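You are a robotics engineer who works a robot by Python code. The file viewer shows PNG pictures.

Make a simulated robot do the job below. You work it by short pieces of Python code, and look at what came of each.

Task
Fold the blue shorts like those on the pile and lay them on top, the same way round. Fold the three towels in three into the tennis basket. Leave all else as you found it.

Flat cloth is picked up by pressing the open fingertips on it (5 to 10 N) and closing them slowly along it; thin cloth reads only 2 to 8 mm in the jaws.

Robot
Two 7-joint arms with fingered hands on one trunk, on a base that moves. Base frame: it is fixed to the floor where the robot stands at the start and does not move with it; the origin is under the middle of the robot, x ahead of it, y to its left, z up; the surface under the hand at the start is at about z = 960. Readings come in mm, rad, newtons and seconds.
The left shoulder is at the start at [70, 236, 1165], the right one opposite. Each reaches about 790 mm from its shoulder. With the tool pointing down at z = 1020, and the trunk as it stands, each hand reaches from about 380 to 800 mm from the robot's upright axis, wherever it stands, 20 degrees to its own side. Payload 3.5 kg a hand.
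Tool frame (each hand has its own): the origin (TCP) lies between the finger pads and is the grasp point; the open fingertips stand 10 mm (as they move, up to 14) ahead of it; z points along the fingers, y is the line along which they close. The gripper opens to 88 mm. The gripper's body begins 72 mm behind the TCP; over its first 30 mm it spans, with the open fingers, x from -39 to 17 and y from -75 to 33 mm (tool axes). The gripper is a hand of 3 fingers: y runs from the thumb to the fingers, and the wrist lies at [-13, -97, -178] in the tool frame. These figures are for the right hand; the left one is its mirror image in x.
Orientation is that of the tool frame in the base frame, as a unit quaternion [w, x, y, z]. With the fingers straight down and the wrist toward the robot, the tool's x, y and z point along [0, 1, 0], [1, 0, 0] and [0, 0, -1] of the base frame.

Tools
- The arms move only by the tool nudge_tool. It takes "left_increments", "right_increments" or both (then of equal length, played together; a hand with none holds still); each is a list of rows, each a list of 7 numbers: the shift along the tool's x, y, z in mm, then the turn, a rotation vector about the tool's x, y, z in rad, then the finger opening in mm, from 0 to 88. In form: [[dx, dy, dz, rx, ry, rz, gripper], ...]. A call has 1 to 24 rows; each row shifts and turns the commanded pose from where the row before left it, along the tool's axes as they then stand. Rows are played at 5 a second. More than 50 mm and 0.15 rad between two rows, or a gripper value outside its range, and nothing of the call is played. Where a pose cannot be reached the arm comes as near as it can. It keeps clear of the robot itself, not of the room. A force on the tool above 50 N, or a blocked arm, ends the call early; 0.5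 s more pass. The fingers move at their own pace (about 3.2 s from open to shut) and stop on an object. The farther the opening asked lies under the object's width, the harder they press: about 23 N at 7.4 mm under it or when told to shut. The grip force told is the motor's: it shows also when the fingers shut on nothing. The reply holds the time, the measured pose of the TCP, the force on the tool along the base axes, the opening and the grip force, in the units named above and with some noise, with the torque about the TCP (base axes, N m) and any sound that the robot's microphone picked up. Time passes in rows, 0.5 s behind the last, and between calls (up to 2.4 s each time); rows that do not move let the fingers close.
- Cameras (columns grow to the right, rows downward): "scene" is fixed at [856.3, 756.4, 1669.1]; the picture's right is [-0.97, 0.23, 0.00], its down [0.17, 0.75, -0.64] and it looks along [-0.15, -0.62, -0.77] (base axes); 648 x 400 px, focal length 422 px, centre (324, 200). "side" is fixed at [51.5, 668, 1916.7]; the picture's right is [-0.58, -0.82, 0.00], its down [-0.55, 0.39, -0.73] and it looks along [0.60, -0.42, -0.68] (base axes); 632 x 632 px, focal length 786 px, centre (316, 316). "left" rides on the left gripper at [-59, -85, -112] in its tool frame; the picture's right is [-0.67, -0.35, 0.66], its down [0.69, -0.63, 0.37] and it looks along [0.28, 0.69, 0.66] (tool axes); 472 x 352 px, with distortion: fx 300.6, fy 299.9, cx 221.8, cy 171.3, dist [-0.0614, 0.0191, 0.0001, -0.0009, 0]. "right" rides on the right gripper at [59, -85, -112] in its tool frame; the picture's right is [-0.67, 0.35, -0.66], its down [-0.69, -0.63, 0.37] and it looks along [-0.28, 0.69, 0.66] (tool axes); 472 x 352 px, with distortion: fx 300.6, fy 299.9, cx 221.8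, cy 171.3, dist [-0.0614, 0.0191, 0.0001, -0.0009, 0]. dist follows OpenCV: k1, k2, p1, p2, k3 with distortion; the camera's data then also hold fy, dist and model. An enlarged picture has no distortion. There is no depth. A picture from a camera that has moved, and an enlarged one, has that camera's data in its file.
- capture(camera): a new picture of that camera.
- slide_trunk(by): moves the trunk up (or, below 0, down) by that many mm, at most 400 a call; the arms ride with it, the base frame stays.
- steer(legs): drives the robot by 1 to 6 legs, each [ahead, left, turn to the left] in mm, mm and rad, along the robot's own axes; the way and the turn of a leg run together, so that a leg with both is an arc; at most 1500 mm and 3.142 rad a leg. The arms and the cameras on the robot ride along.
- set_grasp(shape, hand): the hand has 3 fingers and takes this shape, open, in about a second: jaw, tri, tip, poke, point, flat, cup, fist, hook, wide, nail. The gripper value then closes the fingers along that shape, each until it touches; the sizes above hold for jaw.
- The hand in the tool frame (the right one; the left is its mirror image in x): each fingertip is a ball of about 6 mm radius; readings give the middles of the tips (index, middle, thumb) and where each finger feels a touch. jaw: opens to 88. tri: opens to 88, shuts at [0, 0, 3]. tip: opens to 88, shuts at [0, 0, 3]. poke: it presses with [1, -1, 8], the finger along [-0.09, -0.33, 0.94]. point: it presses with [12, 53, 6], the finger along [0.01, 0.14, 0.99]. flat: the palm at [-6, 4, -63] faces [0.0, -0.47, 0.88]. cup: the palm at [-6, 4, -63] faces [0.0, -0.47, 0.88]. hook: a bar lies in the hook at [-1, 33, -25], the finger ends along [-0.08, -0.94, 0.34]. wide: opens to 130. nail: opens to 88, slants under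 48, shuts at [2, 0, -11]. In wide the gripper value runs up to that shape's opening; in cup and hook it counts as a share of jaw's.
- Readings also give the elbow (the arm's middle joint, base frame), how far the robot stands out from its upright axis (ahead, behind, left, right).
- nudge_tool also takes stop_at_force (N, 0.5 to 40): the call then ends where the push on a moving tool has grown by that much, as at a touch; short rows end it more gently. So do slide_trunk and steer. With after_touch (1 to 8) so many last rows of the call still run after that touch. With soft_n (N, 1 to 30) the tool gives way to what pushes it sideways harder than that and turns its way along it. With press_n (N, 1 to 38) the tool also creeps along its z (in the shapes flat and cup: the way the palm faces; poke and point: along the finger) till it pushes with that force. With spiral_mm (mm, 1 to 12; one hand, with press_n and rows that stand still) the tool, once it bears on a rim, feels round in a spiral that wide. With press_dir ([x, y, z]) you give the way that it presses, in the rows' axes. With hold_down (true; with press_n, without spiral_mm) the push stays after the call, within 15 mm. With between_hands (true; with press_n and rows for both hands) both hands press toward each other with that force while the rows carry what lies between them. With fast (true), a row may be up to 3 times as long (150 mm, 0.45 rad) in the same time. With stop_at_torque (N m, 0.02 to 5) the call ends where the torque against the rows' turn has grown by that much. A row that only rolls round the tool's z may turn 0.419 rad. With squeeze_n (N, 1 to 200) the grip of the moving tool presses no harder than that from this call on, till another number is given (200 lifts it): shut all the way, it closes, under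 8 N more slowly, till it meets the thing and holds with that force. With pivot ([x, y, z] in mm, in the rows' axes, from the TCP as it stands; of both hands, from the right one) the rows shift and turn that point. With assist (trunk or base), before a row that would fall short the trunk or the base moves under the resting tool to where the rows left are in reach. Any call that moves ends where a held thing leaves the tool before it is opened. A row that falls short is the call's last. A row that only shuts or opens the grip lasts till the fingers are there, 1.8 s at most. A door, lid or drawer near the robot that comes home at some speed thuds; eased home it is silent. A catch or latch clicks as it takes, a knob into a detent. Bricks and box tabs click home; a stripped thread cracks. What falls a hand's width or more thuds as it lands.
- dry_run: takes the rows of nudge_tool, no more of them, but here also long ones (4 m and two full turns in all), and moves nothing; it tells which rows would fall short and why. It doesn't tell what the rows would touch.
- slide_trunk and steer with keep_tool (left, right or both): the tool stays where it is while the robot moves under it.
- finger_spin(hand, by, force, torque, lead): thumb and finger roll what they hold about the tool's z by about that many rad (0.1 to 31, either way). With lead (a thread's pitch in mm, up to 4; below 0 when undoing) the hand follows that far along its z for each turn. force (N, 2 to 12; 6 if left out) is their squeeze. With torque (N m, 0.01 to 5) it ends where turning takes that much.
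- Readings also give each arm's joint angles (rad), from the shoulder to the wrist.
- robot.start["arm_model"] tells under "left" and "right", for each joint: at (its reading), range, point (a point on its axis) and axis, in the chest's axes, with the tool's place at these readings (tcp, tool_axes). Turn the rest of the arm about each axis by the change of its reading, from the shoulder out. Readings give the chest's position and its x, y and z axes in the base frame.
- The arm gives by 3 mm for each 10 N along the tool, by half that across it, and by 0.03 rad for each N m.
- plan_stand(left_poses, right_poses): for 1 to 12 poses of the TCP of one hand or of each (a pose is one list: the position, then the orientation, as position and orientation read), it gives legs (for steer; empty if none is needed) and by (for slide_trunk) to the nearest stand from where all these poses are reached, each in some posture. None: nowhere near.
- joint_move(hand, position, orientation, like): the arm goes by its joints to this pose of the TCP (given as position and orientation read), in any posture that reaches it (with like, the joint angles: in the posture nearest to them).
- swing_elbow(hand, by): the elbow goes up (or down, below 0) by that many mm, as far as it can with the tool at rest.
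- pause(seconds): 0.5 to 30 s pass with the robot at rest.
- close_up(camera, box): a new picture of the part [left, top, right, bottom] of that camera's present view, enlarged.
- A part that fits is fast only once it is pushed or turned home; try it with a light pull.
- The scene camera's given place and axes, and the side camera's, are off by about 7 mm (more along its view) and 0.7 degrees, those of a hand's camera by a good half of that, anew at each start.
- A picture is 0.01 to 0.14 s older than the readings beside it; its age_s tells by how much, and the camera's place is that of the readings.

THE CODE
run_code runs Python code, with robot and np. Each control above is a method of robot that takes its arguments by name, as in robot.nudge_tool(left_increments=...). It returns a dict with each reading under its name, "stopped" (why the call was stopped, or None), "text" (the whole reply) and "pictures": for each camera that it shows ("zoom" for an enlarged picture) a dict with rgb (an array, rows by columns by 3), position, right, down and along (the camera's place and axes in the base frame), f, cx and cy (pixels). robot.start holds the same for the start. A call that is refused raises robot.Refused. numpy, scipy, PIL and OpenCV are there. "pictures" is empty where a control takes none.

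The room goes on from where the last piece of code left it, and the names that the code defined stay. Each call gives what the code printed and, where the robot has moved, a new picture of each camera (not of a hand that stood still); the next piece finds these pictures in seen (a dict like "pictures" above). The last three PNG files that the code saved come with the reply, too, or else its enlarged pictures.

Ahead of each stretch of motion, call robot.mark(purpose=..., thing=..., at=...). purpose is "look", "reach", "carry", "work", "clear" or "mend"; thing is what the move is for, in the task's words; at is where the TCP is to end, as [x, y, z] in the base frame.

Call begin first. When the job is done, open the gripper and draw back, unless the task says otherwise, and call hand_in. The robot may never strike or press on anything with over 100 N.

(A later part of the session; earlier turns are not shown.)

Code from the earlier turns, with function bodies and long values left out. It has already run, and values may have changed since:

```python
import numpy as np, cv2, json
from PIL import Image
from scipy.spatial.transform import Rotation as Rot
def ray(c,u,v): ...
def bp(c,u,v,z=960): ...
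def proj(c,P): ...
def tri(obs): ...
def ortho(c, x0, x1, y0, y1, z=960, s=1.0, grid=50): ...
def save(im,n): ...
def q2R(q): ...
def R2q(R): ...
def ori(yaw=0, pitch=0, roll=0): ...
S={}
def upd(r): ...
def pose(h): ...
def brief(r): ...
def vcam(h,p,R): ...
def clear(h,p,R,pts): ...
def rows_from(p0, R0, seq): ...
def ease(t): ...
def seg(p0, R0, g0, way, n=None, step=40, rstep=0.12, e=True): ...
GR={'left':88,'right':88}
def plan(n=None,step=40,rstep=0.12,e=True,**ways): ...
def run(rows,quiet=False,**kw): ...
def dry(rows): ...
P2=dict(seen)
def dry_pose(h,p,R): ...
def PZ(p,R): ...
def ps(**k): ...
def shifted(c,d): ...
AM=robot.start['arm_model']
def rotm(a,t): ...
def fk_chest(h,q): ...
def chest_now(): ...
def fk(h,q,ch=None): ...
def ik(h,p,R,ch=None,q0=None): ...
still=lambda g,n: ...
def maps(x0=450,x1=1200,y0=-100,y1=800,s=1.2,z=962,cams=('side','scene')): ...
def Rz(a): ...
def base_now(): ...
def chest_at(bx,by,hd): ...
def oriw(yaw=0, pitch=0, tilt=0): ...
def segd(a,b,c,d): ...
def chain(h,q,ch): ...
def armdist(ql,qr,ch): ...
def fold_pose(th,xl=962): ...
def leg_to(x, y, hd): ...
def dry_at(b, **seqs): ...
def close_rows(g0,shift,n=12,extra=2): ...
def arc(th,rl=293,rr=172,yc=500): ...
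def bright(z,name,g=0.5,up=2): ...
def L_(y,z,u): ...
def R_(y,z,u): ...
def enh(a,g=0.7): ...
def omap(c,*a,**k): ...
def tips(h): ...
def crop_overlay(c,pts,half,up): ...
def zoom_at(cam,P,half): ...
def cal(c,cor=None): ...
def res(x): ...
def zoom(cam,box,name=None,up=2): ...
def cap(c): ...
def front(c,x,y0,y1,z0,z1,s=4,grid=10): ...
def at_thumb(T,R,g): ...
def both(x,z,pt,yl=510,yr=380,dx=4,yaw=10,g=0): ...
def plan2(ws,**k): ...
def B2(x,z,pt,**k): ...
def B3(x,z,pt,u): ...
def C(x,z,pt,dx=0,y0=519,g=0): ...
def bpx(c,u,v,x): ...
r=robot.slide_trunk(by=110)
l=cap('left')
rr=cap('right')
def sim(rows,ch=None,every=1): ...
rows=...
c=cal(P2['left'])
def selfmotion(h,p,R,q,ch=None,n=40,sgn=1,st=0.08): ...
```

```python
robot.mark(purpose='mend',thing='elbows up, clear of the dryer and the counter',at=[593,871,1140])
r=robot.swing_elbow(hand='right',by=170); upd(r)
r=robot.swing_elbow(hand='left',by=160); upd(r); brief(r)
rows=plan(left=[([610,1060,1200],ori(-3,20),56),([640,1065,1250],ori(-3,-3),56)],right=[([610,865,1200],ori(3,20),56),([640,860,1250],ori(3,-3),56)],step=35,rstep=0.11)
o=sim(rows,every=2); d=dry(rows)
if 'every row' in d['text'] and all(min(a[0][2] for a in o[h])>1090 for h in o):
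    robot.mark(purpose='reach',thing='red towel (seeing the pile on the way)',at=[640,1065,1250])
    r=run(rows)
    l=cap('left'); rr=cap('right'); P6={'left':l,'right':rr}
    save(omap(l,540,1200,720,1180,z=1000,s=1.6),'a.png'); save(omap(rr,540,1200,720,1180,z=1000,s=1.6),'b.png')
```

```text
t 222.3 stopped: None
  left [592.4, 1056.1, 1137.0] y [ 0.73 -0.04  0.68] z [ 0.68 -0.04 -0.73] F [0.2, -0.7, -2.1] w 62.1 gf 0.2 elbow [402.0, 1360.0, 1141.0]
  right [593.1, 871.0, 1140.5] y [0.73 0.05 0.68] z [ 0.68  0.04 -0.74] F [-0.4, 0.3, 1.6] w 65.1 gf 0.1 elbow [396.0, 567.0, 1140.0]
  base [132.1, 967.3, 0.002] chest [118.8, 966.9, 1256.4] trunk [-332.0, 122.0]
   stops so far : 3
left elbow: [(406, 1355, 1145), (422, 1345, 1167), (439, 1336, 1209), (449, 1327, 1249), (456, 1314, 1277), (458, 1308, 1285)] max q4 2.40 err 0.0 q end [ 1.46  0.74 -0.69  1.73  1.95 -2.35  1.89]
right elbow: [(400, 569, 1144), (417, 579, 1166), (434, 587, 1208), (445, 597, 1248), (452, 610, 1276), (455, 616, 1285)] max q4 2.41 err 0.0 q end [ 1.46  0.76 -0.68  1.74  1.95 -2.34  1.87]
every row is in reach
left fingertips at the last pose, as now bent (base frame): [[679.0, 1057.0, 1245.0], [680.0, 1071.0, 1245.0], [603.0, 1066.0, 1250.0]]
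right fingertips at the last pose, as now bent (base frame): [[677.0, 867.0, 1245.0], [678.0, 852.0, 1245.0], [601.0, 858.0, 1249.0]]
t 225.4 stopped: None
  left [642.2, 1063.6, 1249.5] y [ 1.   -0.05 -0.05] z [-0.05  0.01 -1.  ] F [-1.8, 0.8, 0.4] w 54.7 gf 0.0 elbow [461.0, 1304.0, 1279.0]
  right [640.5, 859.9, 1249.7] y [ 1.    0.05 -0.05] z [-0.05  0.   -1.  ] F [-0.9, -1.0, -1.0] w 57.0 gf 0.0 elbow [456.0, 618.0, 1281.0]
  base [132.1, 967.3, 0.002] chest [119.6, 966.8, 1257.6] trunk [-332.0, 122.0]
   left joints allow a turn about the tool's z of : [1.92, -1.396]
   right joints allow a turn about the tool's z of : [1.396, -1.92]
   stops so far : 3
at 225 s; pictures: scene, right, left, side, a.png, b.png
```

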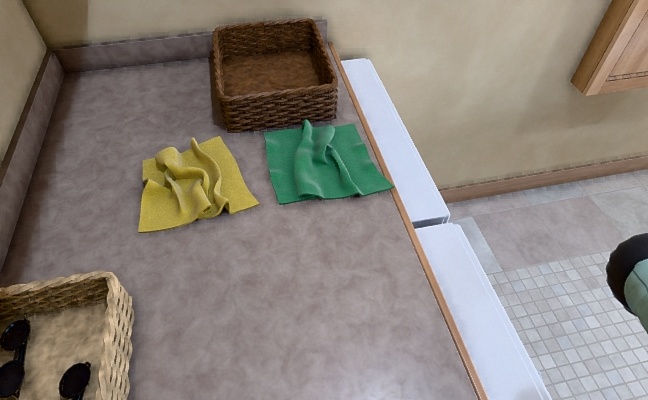

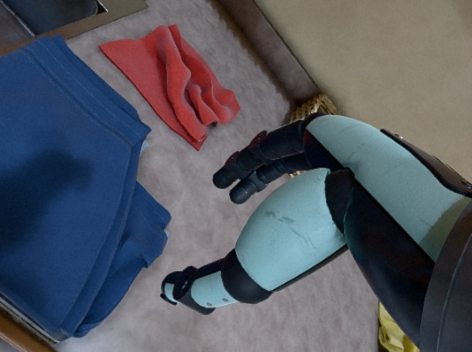

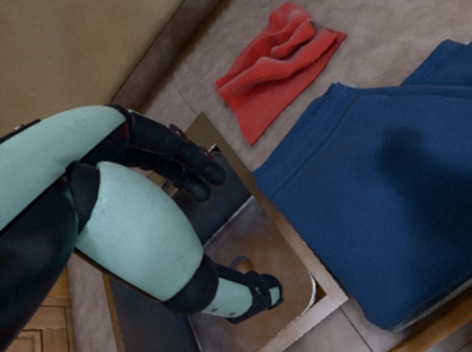

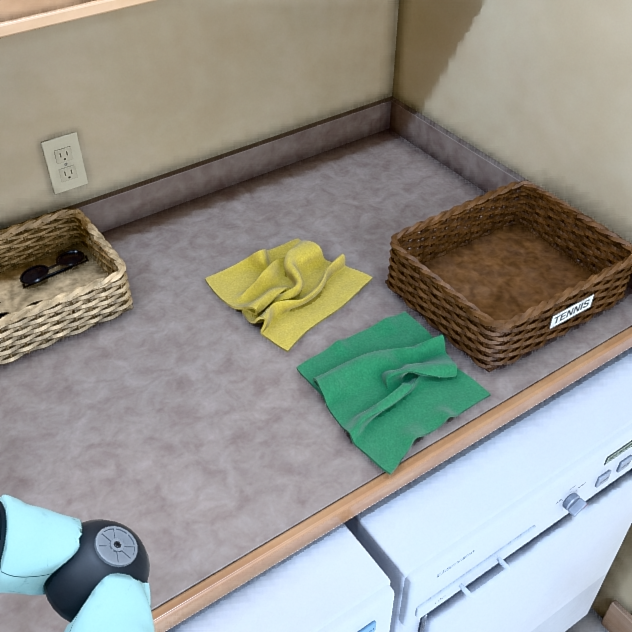

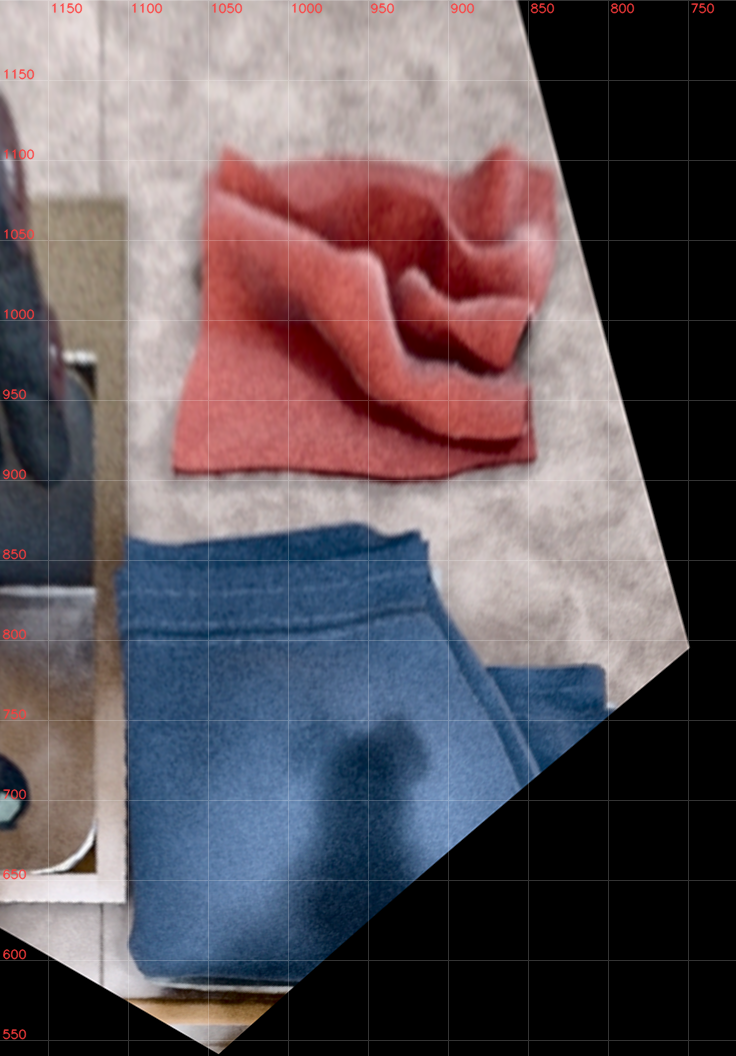

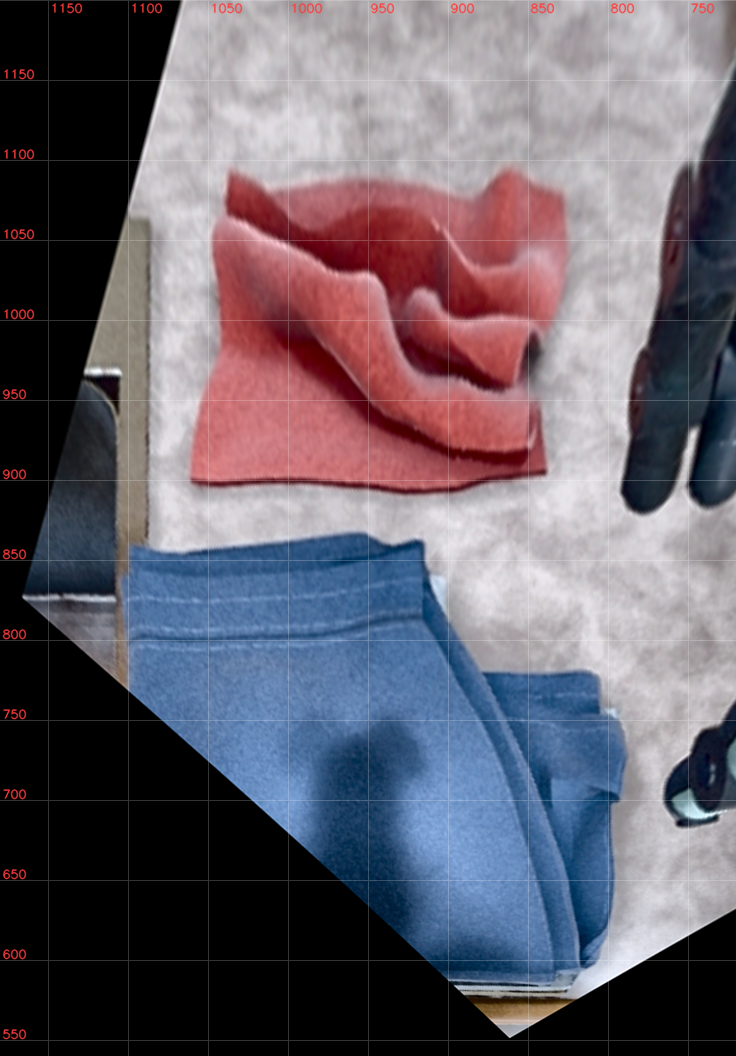

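```python
z=zoom('right',[0,160,230,345]); bright(z,'a.png',0.6)
z2=zoom('right',[85,10,265,160]); bright(z2,'b.png',0.8)
z3=zoom('left',[190,0,380,155]); bright(z3,'c.png',0.8)
Zr,Zl=z2,z3
```

```text
at 225 s; pictures: a.png, b.png, c.png
```

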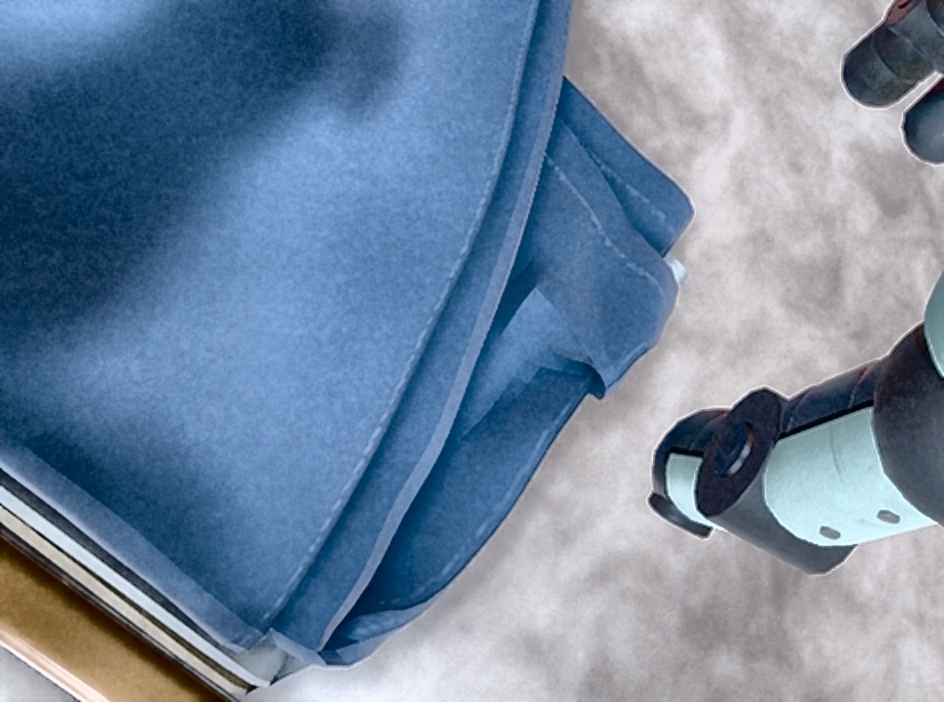

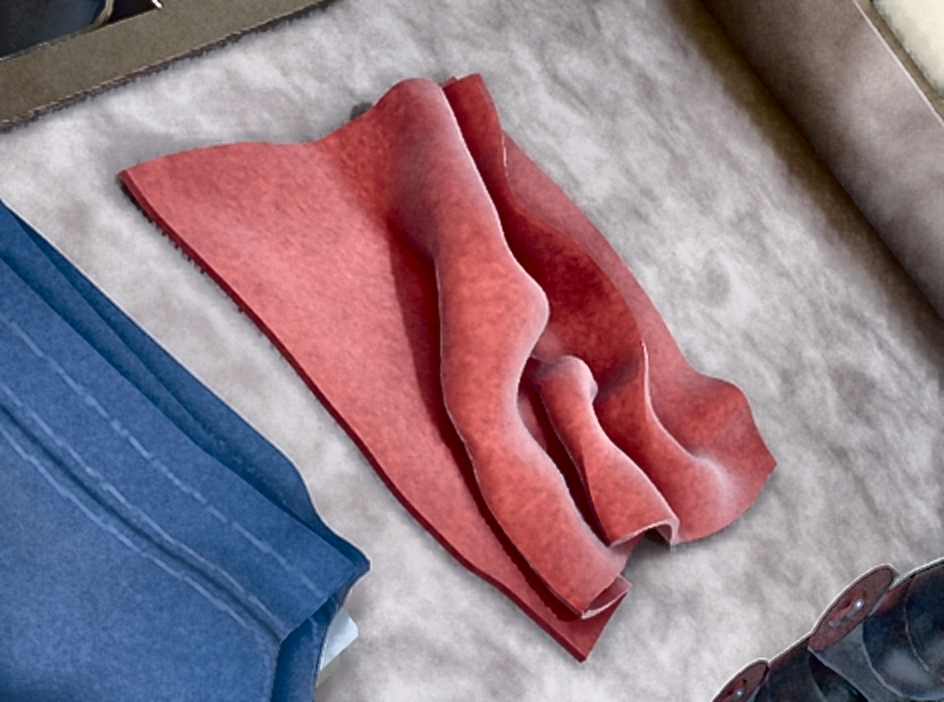

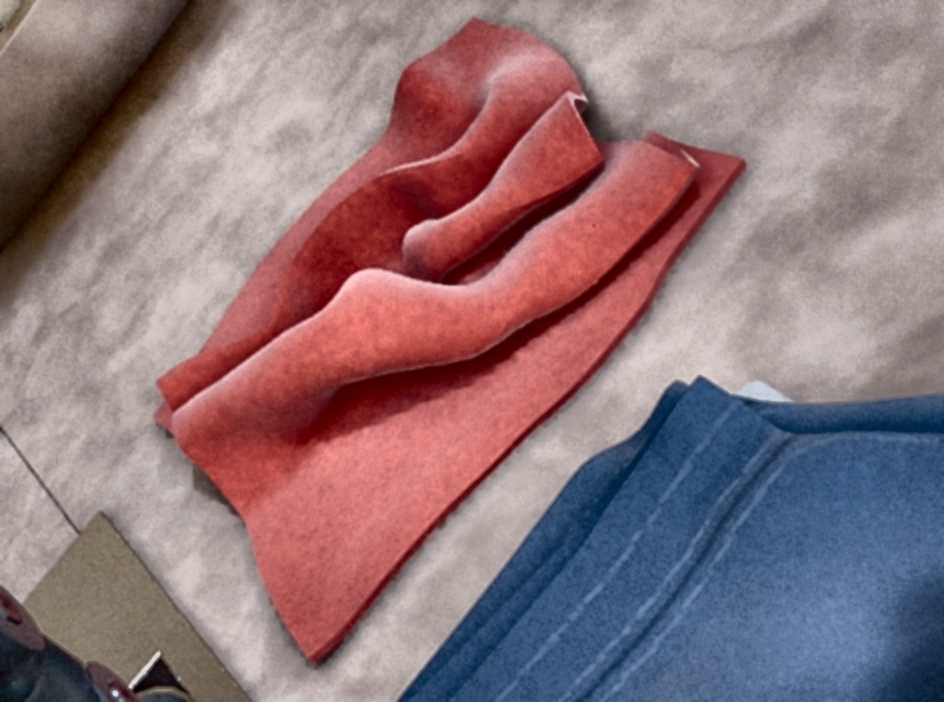

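```python
for n,a,b in [('near left',(122,177),(315,658)),('near right',(583,656),(744,160)),('far right',(775,463),(473,18)),('pleat front right',(584,612),(696,166)),('pleat back right',(622,578),(650,132)),('far left bump',(480,74),(157,382)),('waist corner',(368,565),(700,377))]:
    print(n,tri([(Zr,a[0]/2,a[1]/2),(Zl,b[0]/2,b[1]/2)]),bp(Zr,a[0]/2,a[1]/2,963).round(),bp(Zl,b[0]/2,b[1]/2,963).round())
save(omap(Zr,860,1200,790,1120,z=963,s=3,grid=20),'a.png')
zs=zoom('scene',[120,100,410,250]); zd=zoom('side',[190,220,510,490]); Zs0,Zd0=zs,zd
save(np.hstack([omap(zs,520,1160,-120,240,z=963,s=1.5),omap(zd,520,1160,-120,240,z=963,s=1.5)]),'b.png')
bright(zs,'c.png',0.9)
```

```text
near left (array([ 945.91010683, 1078.50980246,  952.90206246]), [2.4495095687832724, 2.4495095687832973]) [ 933. 1074.  963.] [ 940. 1077.  963.]
near right (array([938.78018814, 832.25746021, 969.21852676]), [2.2900771527023904, 2.2900771527023114]) [942. 831. 963.] [948. 829. 963.]
far right (array([1137.55401336,  818.28272072,  963.19430235]), [3.754344471780743, 3.7543444717809824]) [1131.  819.  963.] [1144.  817.  963.]
pleat front right (array([944.48973939, 845.65634115, 980.56913473]), [2.0727941226426236, 2.072794122642407]) [959. 843. 963.] [965. 838. 963.]
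pleat back right (array([967.71583493, 844.10666297, 987.32269198]), [2.498371985652293, 2.4983719856521303]) [990. 840. 963.] [998. 833. 963.]
far left bump (array([1120.24308938, 1041.01213161,  985.72684914]), [3.013792585798705, 3.0137925857990093]) [1148. 1048.  963.] [1159. 1043.  963.]
waist corner (array([ 854.27034039,  914.94641541, 1008.28616427]), [0.17682888738898256, 0.1768288873889695]) [892. 915. 963.] [891. 903. 963.]
at 225 s; pictures: a.png, b.png, c.png
```

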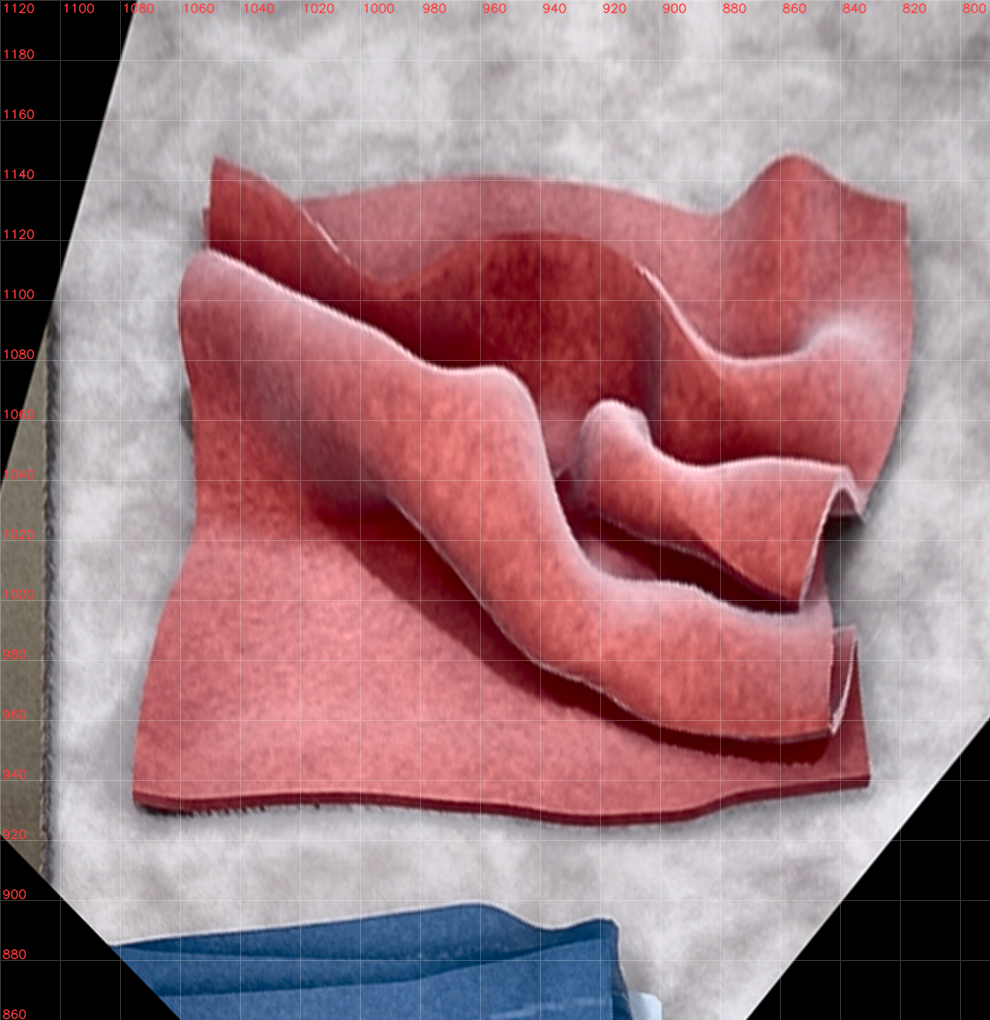

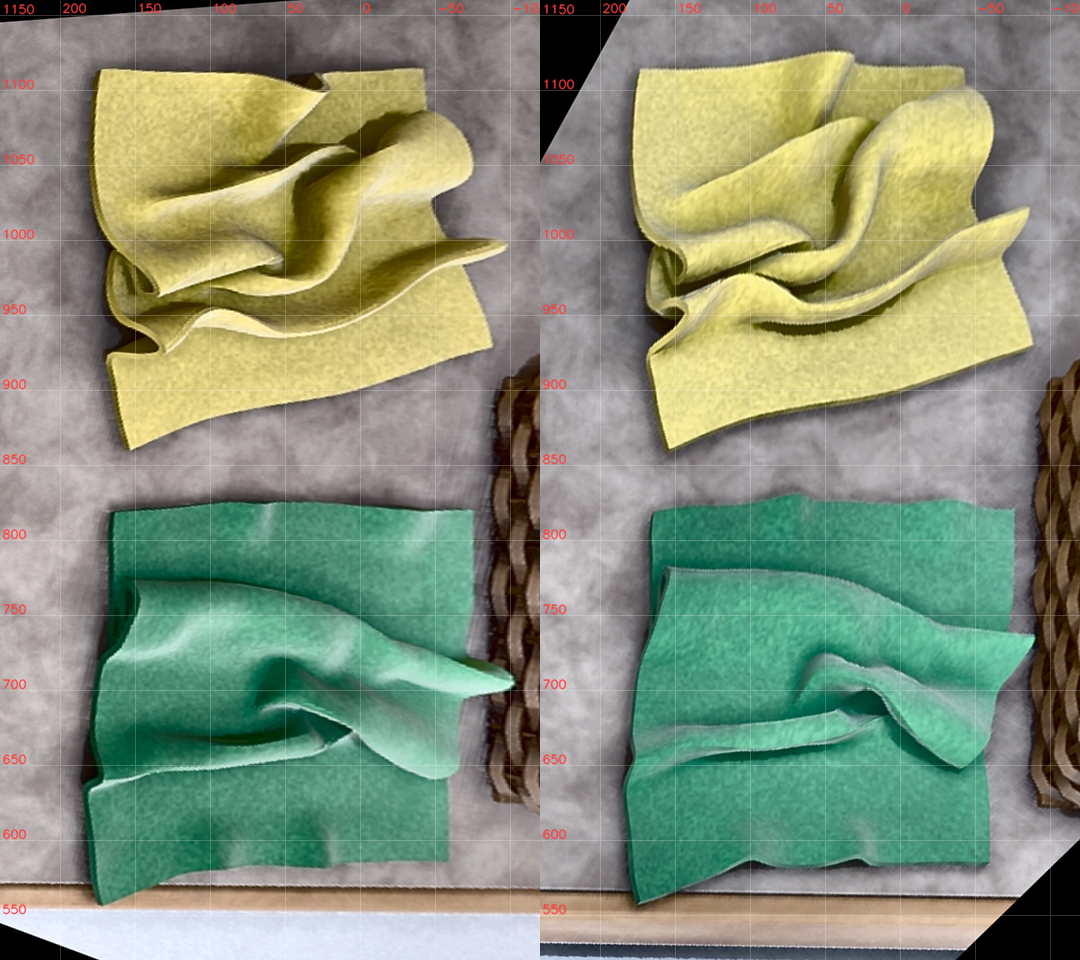

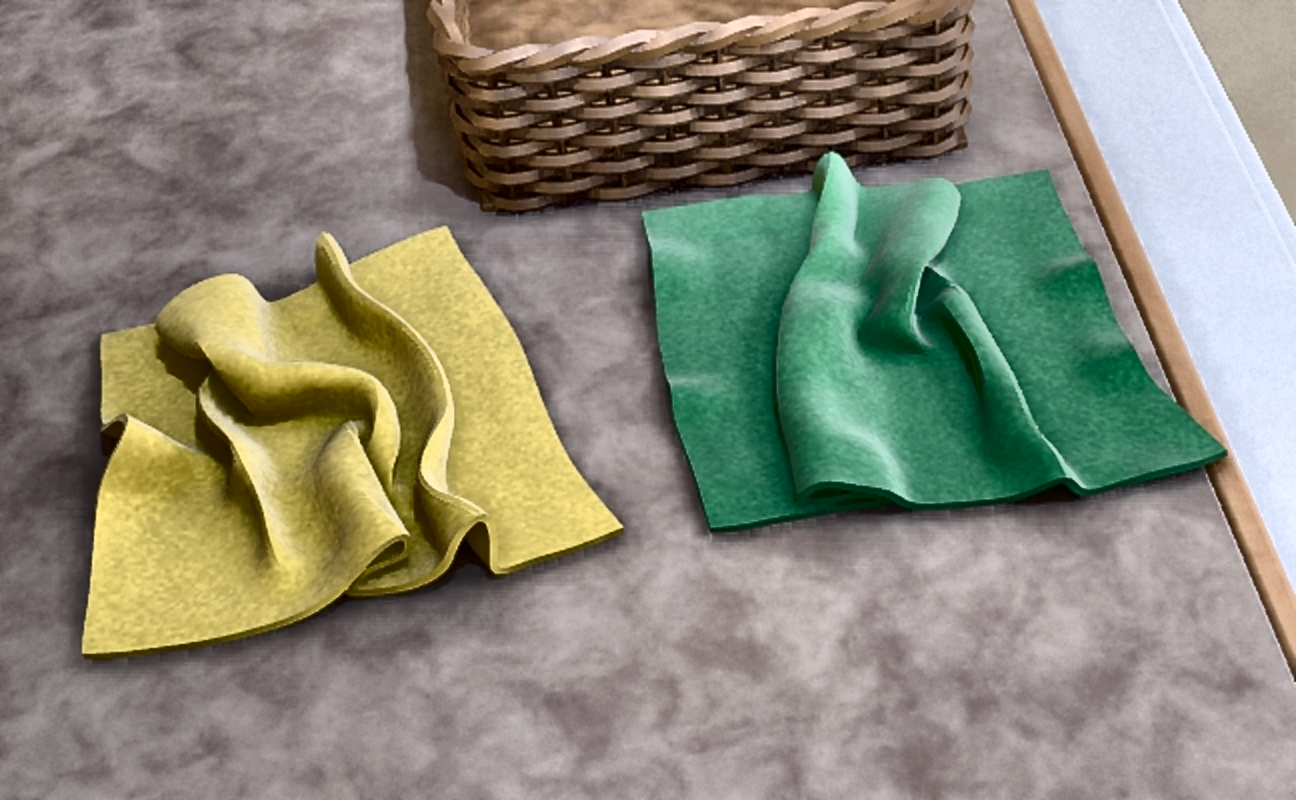

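```python
def PQ(p,R): return [*map(float,p),*map(float,R2q(R))]
print(S['chest position'],S['chest axes'])
for x,pt in [(960,0),(950,3),(940,5)]:
    a=robot.plan_stand(left_poses=[PQ([x,1045,972],ori(-8,pt))],right_poses=[PQ([x,880,972],ori(8,pt))]); print(x,pt,a['text'])
print(dry_at((150,962,0),left=[([955,1045,972],ori(-8,2))],right=[([955,880,972],ori(8,2))]))
import json,glob
print(open('now.json').read()[:500])
# chest poses seen so far
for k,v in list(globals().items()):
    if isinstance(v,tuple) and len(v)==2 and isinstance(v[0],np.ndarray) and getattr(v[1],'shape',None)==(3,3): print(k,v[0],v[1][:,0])
print(robot.start['chest position'],robot.start['chest axes'])
```

```text
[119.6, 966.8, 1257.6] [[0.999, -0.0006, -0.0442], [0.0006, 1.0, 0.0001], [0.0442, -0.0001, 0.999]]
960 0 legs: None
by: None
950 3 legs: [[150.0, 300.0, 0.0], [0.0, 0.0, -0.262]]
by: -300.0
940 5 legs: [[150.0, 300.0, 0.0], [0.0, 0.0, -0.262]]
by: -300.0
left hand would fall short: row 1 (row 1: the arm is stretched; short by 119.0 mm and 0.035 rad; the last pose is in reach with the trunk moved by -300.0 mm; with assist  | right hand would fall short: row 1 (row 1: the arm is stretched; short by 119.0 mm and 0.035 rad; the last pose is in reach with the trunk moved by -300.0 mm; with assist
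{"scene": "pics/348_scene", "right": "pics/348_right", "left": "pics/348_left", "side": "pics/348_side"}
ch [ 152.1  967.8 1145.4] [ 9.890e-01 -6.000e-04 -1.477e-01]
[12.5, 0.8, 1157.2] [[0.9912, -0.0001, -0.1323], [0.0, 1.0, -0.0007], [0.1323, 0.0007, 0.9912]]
at 225 s; pictures: scene, side
```

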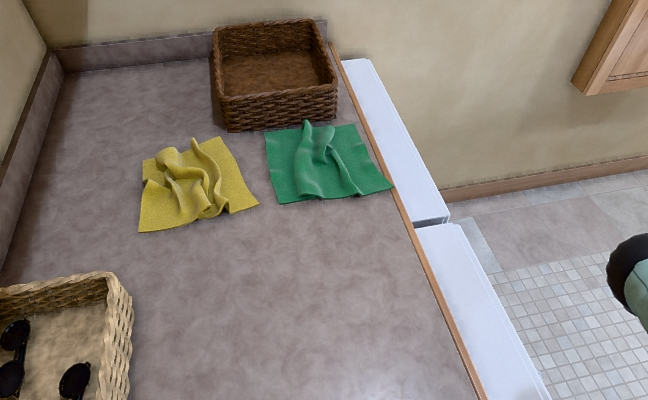

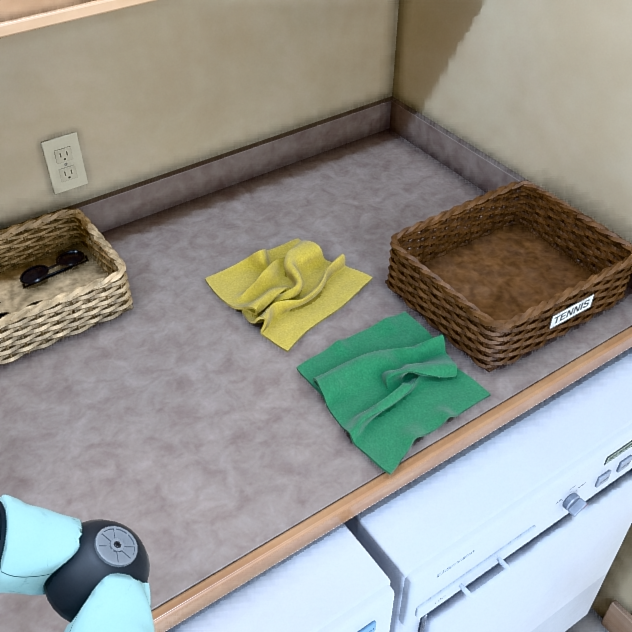

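```python
def chest_model(bx,by,hd,z):
    dz=1257.6-z; pitch=2.53+0.052*dz; x=-12.5+0.27*dz
    D=Rz(hd); return np.array([bx,by,0])+D@np.array([x,0,0])+[0,0,z], D@Rot.from_euler('y',pitch,degrees=True).as_matrix()
def sw(h,p,R,ch):
    # distance shoulder (joint 2 point) - wrist
    m=AM[h]; q=np.array(S[h+'_joint angles']); a,B_,pts=fk(h,q); wl=B_.T@(pts[5]-a)
    sh=ch[0]+ch[1]@np.array([55,235 if h=='left' else -235,5]); return np.linalg.norm(np.array(p)+R@wl-sh)
for z in (1257.6,1145,1080,1017,957):
    ch=chest_model(150,962,0,z); p=np.array([955,1045,972.]); R=ori(-8,2)
    q,e=ik('left',p,R,ch,[1.8,0.6,-1,0.8,1.4,-1.6,1.1]); print(z,round(e,1),q.round(2),fk('left',q,ch)[2][[1,3,5]].round().tolist(),round(sw('left',p,R,ch)))
# what the robot calls stretched
for x in (800,820,840,860):
    s=dry_at((150,962,0),left=[([x,1045,972],ori(-8,2))]); print(x,round(sw('left',[x,1045,972],ori(-8,2),chest_model(150,962,0,1257.6))),s[:110])
```

```text
1257.6 78.2 [ 1.44  0.19 -1.56  0.25  1.61 -0.53  0.55] [[194.0, 1197.0, 1273.0], [485.0, 1149.0, 1206.0], [758.0, 1089.0, 1138.0]] 683
1145 39.0 [ 1.72  0.27 -1.54  0.25  1.85 -0.83  0.5 ] [[227.0, 1195.0, 1159.0], [525.0, 1144.0, 1149.0], [805.0, 1081.0, 1134.0]] 644
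1080 25.7 [ 1.88  0.31 -1.52  0.25  1.93 -1.    0.51] [[245.0, 1194.0, 1094.0], [542.0, 1142.0, 1117.0], [822.0, 1078.0, 1136.0]] 631
1017 19.0 [ 2.04  0.36 -1.5   0.25  1.99 -1.16  0.54] [[262.0, 1193.0, 1031.0], [555.0, 1141.0, 1087.0], [830.0, 1077.0, 1137.0]] 626
957 17.9 [ 2.19  0.4  -1.49  0.25  2.04 -1.29  0.58] [[278.0, 1192.0, 970.0], [563.0, 1141.0, 1057.0], [832.0, 1076.0, 1136.0]] 629
800 535 every row is in reach
820 554 every row is in reach
840 573 every row is in reach
860 592 every row is in reach
at 225 s; pictures: scene, side
```

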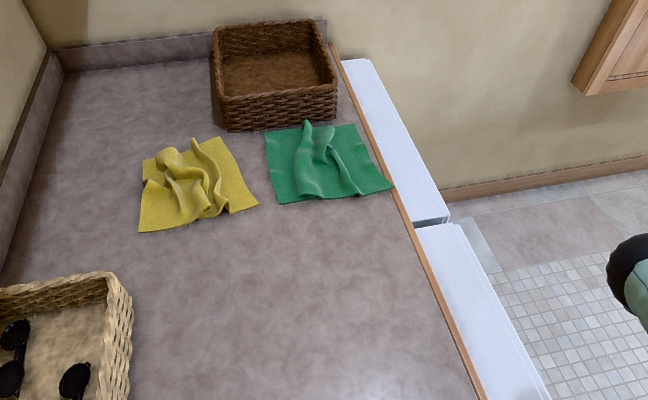

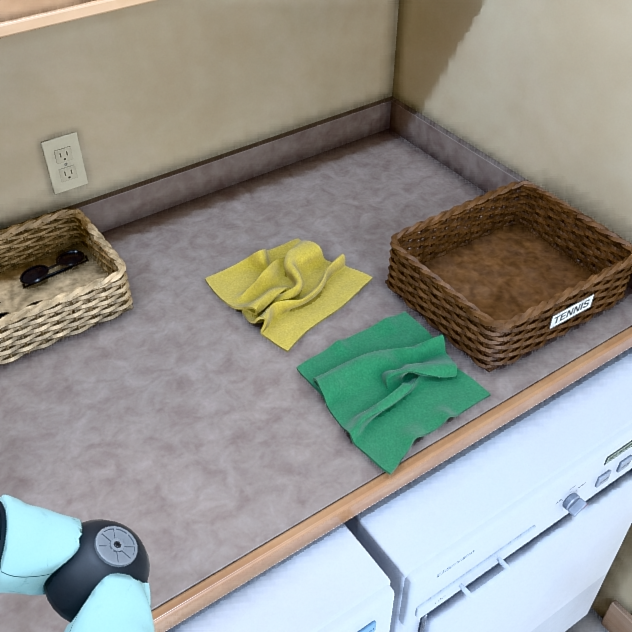

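```python
a=omap(cal(P2['left']),300,700,700,1500,z=900,s=1.2)
b=omap(P6['left'],300,700,700,1500,z=900,s=1.2)
c=omap(P6['right'],300,700,700,1500,z=900,s=1.2)
save(np.vstack([a,b,c]),'a.png')
sc=cap('scene'); sd=cap('side')
save(np.vstack([omap(sc,200,700,-500,900,z=900,s=0.9),omap(sd,200,700,-500,900,z=900,s=0.9)]),'b.png')
bright(cal(P2['left']),'c.png',0.8)
```

```text
at 225 s; pictures: a.png, b.png, c.png
```

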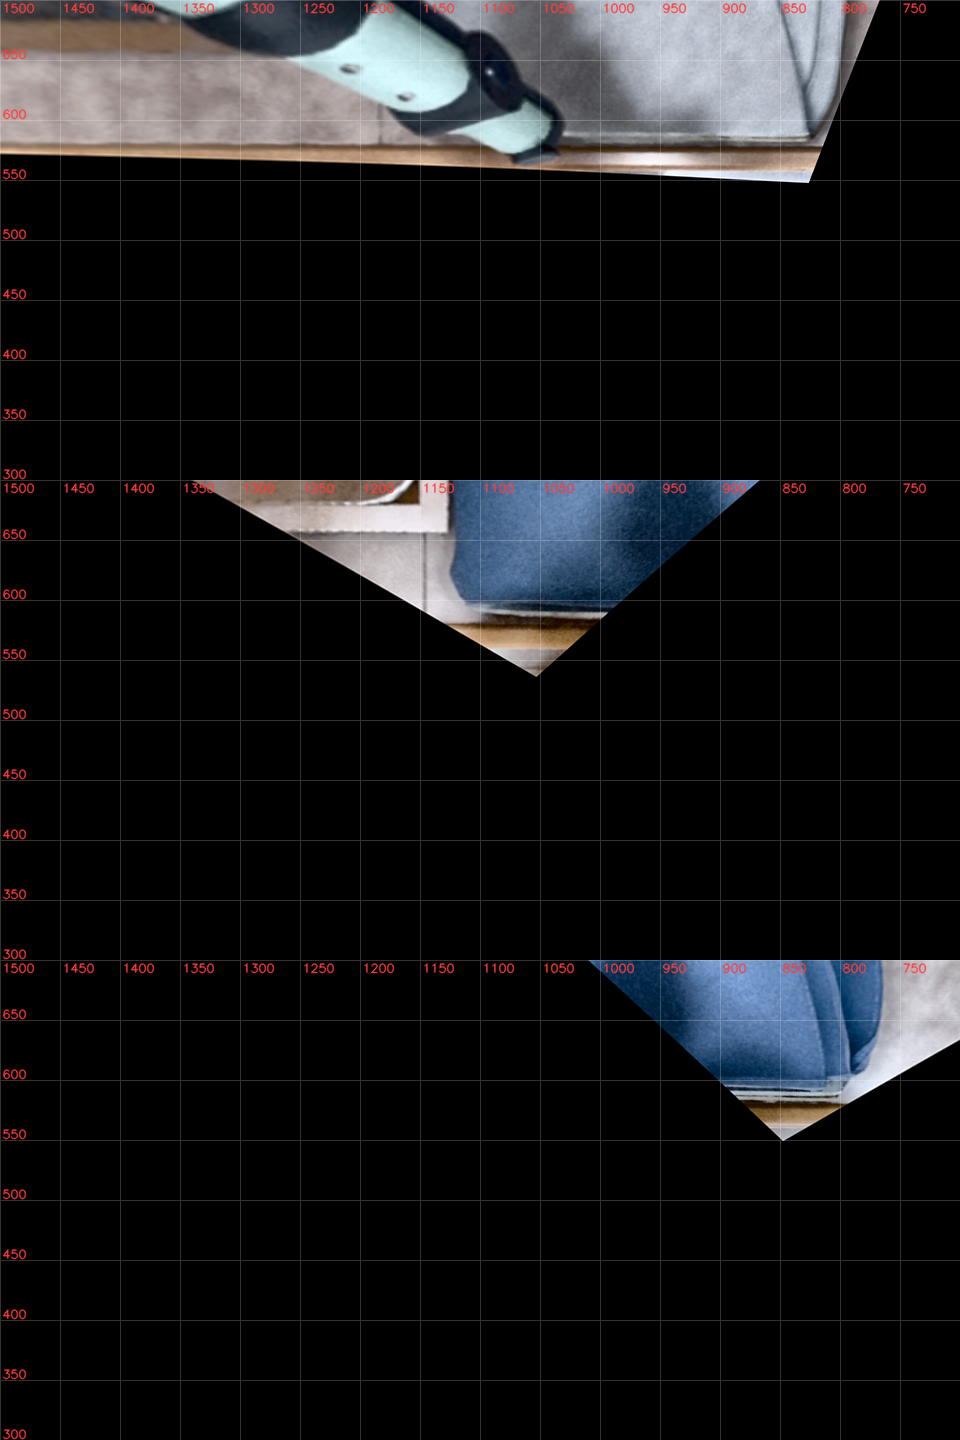

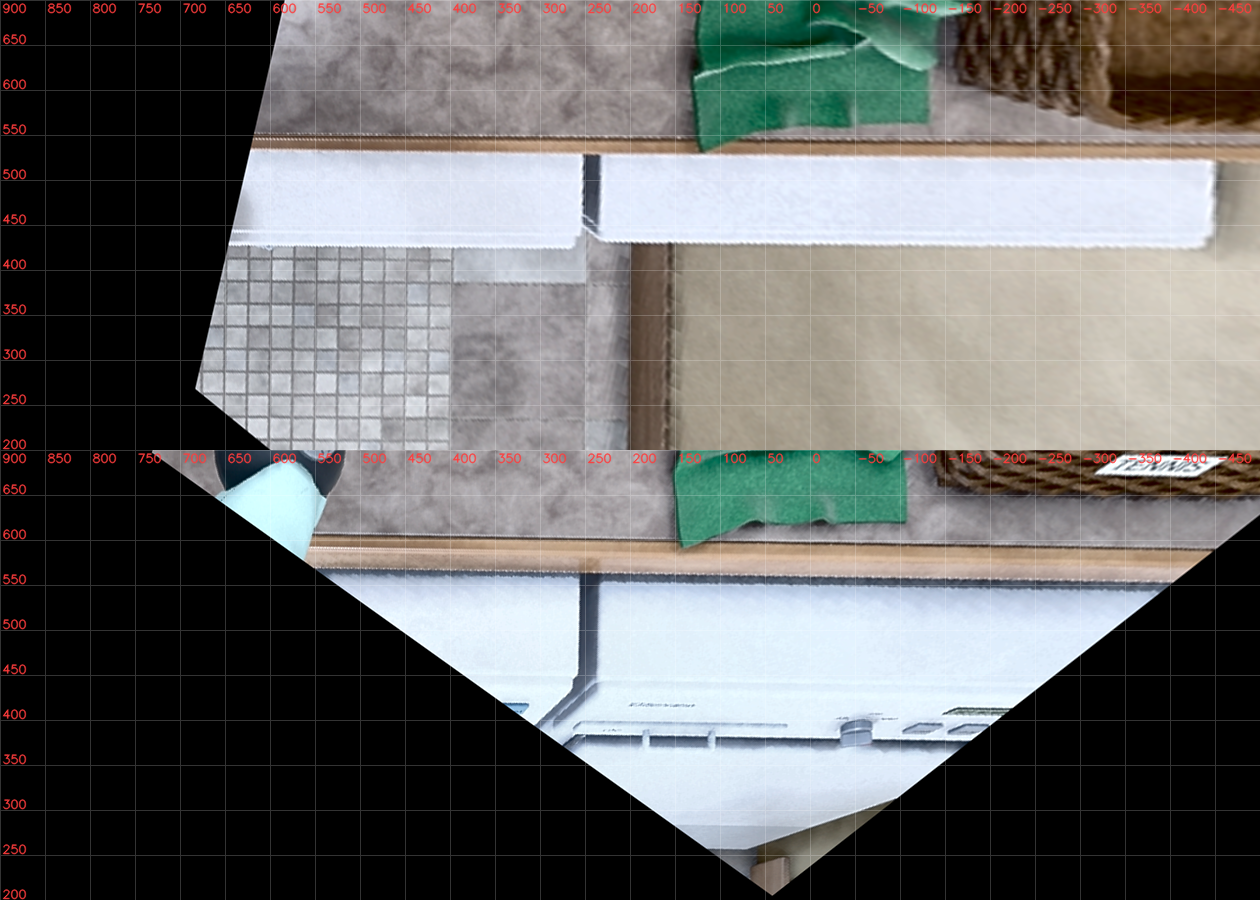

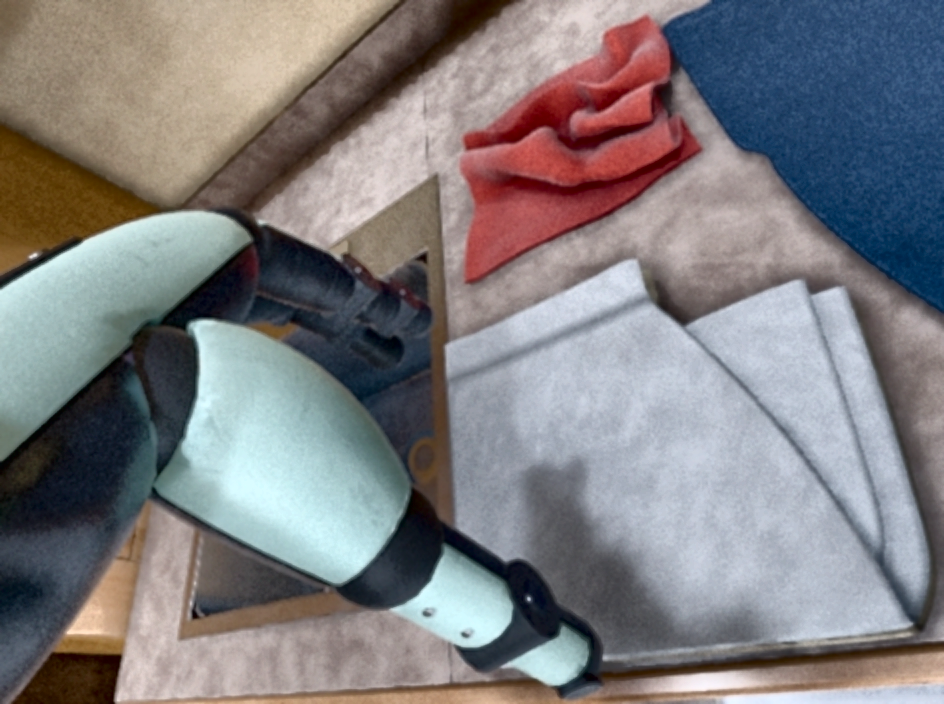

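```python
for z in (1100,1060,1030,1000):
    ch=chest_model(150,985,0,z)
    print(z,[(pt,round(sw('left',[952,1055,971],ori(-14,pt),ch)),round(sw('right',[945,915,971],ori(14,pt),ch))) for pt in (0,4,8,12)])
for x in (865,870,875,880,885):
    s=dry_at((150,962,0),left=[([x,1045,972],ori(-8,2))]); print(x,round(sw('left',[x,1045,972],ori(-8,2),chest_model(150,962,0,1257.6))),s[:110])
for dy in (150,140,130,120):
    print(dy,dry_at((150,985,0),left=[([800,985+dy/2,1100],ori(-14,8))],right=[([800,985-dy/2,1100],ori(14,8))]))
```

```text
1100 [(0, 642, 635), (4, 629, 622), (8, 617, 610), (12, 605, 598)]
1060 [(0, 636, 629), (4, 623, 616), (8, 611, 604), (12, 598, 592)]
1030 [(0, 634, 627), (4, 621, 614), (8, 608, 601), (12, 595, 589)]
1000 [(0, 634, 627), (4, 620, 614), (8, 607, 600), (12, 594, 588)]
865 597 left hand would fall short: row 1 (row 1: the arm is stretched; short by 7.0 mm and 0.0 rad; the last pose is 
870 601 left hand would fall short: row 1 (row 1: the arm is stretched; short by 13.0 mm and 0.0 rad; the last pose is
875 606 left hand would fall short: row 1 (row 1: the arm is stretched; short by 20.0 mm and 0.0 rad; the last pose is
880 611 left hand would fall short: row 1 (row 1: the arm is stretched; short by 27.0 mm and 0.017 rad; the last pose 
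885 616 left hand would fall short: row 1 (row 1: the arm is stretched; short by 33.0 mm and 0.017 rad; the last pose 
150 every row is in reach
140 every row is in reach
130 every row is in reach
120 every row is in reach
at 225 s; pictures: scene, side
```

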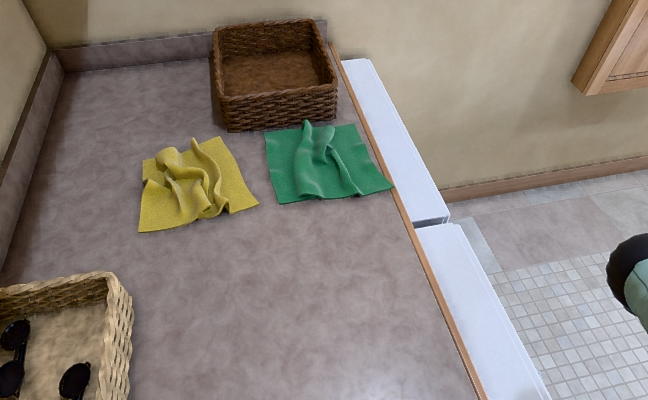

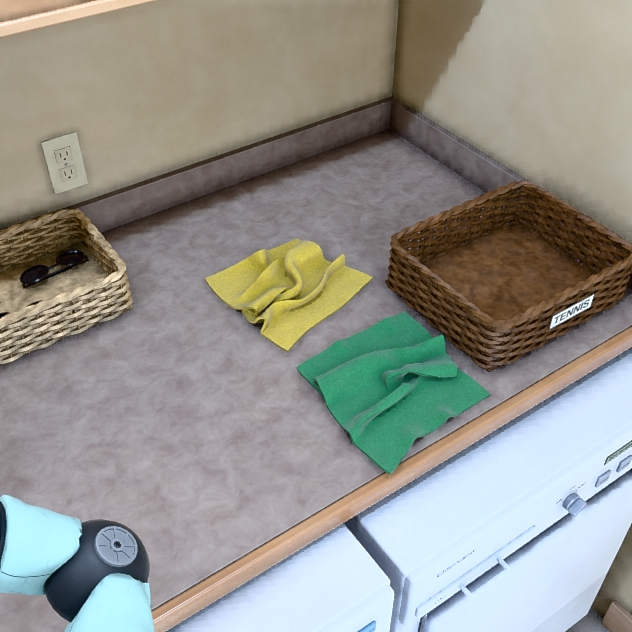

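```python
print(robot.start['stands out'])
ims=[np.array(Image.open(f))[:,:,:3] for f in sorted(glob.glob('pics/*_scene.png'))]
print(len(ims))
fs=sorted(glob.glob('pics/*_scene.png'))
idx=np.linspace(0,len(ims)-12,12).astype(int); print([fs[i] for i in idx])
tiles=[ims[i][:,328:] if ims[i].shape[:2]==(400,648) else np.zeros((400,320,3),np.uint8) for i in idx]
m=np.vstack([np.hstack(tiles[i*4:i*4+4]) for i in range(3)]); save((255*(m/255.)**0.65).astype(np.uint8),'a.png')
```

```text
[600.0, 230.0, 580.0, 460.0]
70
['pics/000_scene.png', 'pics/042_scene.png', 'pics/072_scene.png', 'pics/096_scene.png', 'pics/120_scene.png', 'pics/138_scene.png', 'pics/167_scene.png', 'pics/199_scene.png', 'pics/238_scene.png', 'pics/265_scene.png', 'pics/293_scene.png', 'pics/322_scene.png']
at 225 s; pictures: a.png
```

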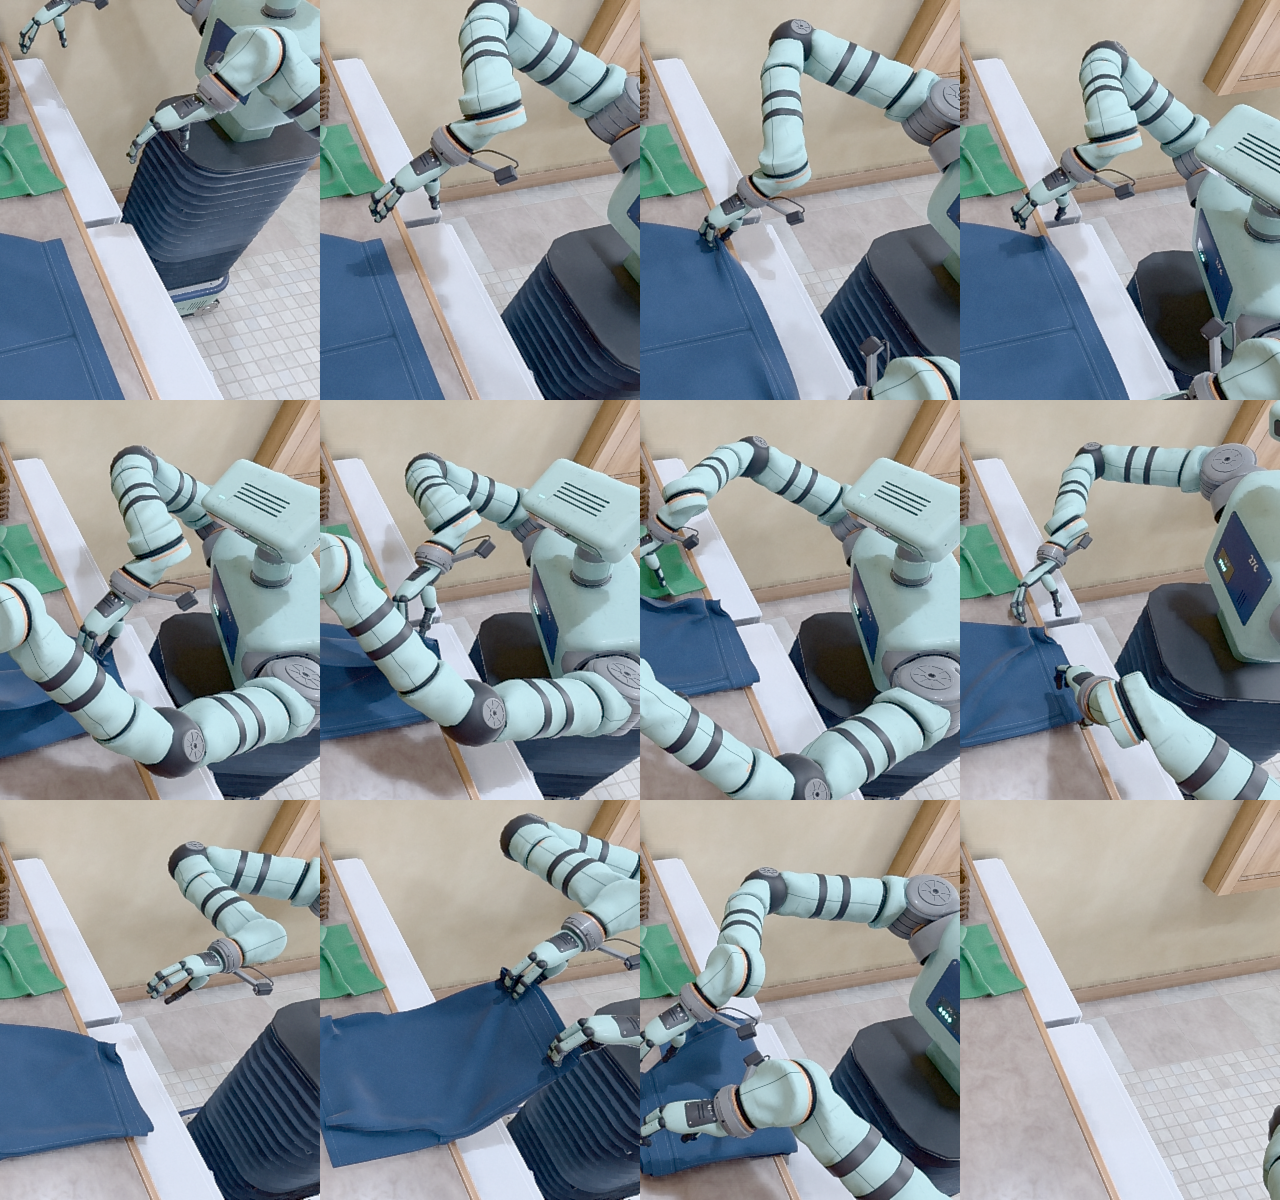

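```python
c=cal(robot.start['pictures']['scene'])
a=omap(c,-350,450,-350,350,z=800,s=0.9); b=omap(c,-350,450,-350,350,z=240,s=0.9)
save(np.hstack([a,b]),'a.png')
im=c['rgb'][100:340,400:648]; im=cv2.resize((255*(im/255.)**0.55).astype(np.uint8),None,fx=4,fy=4,interpolation=cv2.INTER_CUBIC); save(im,'b.png')
```

```text
at 225 s; pictures: a.png, b.png
```

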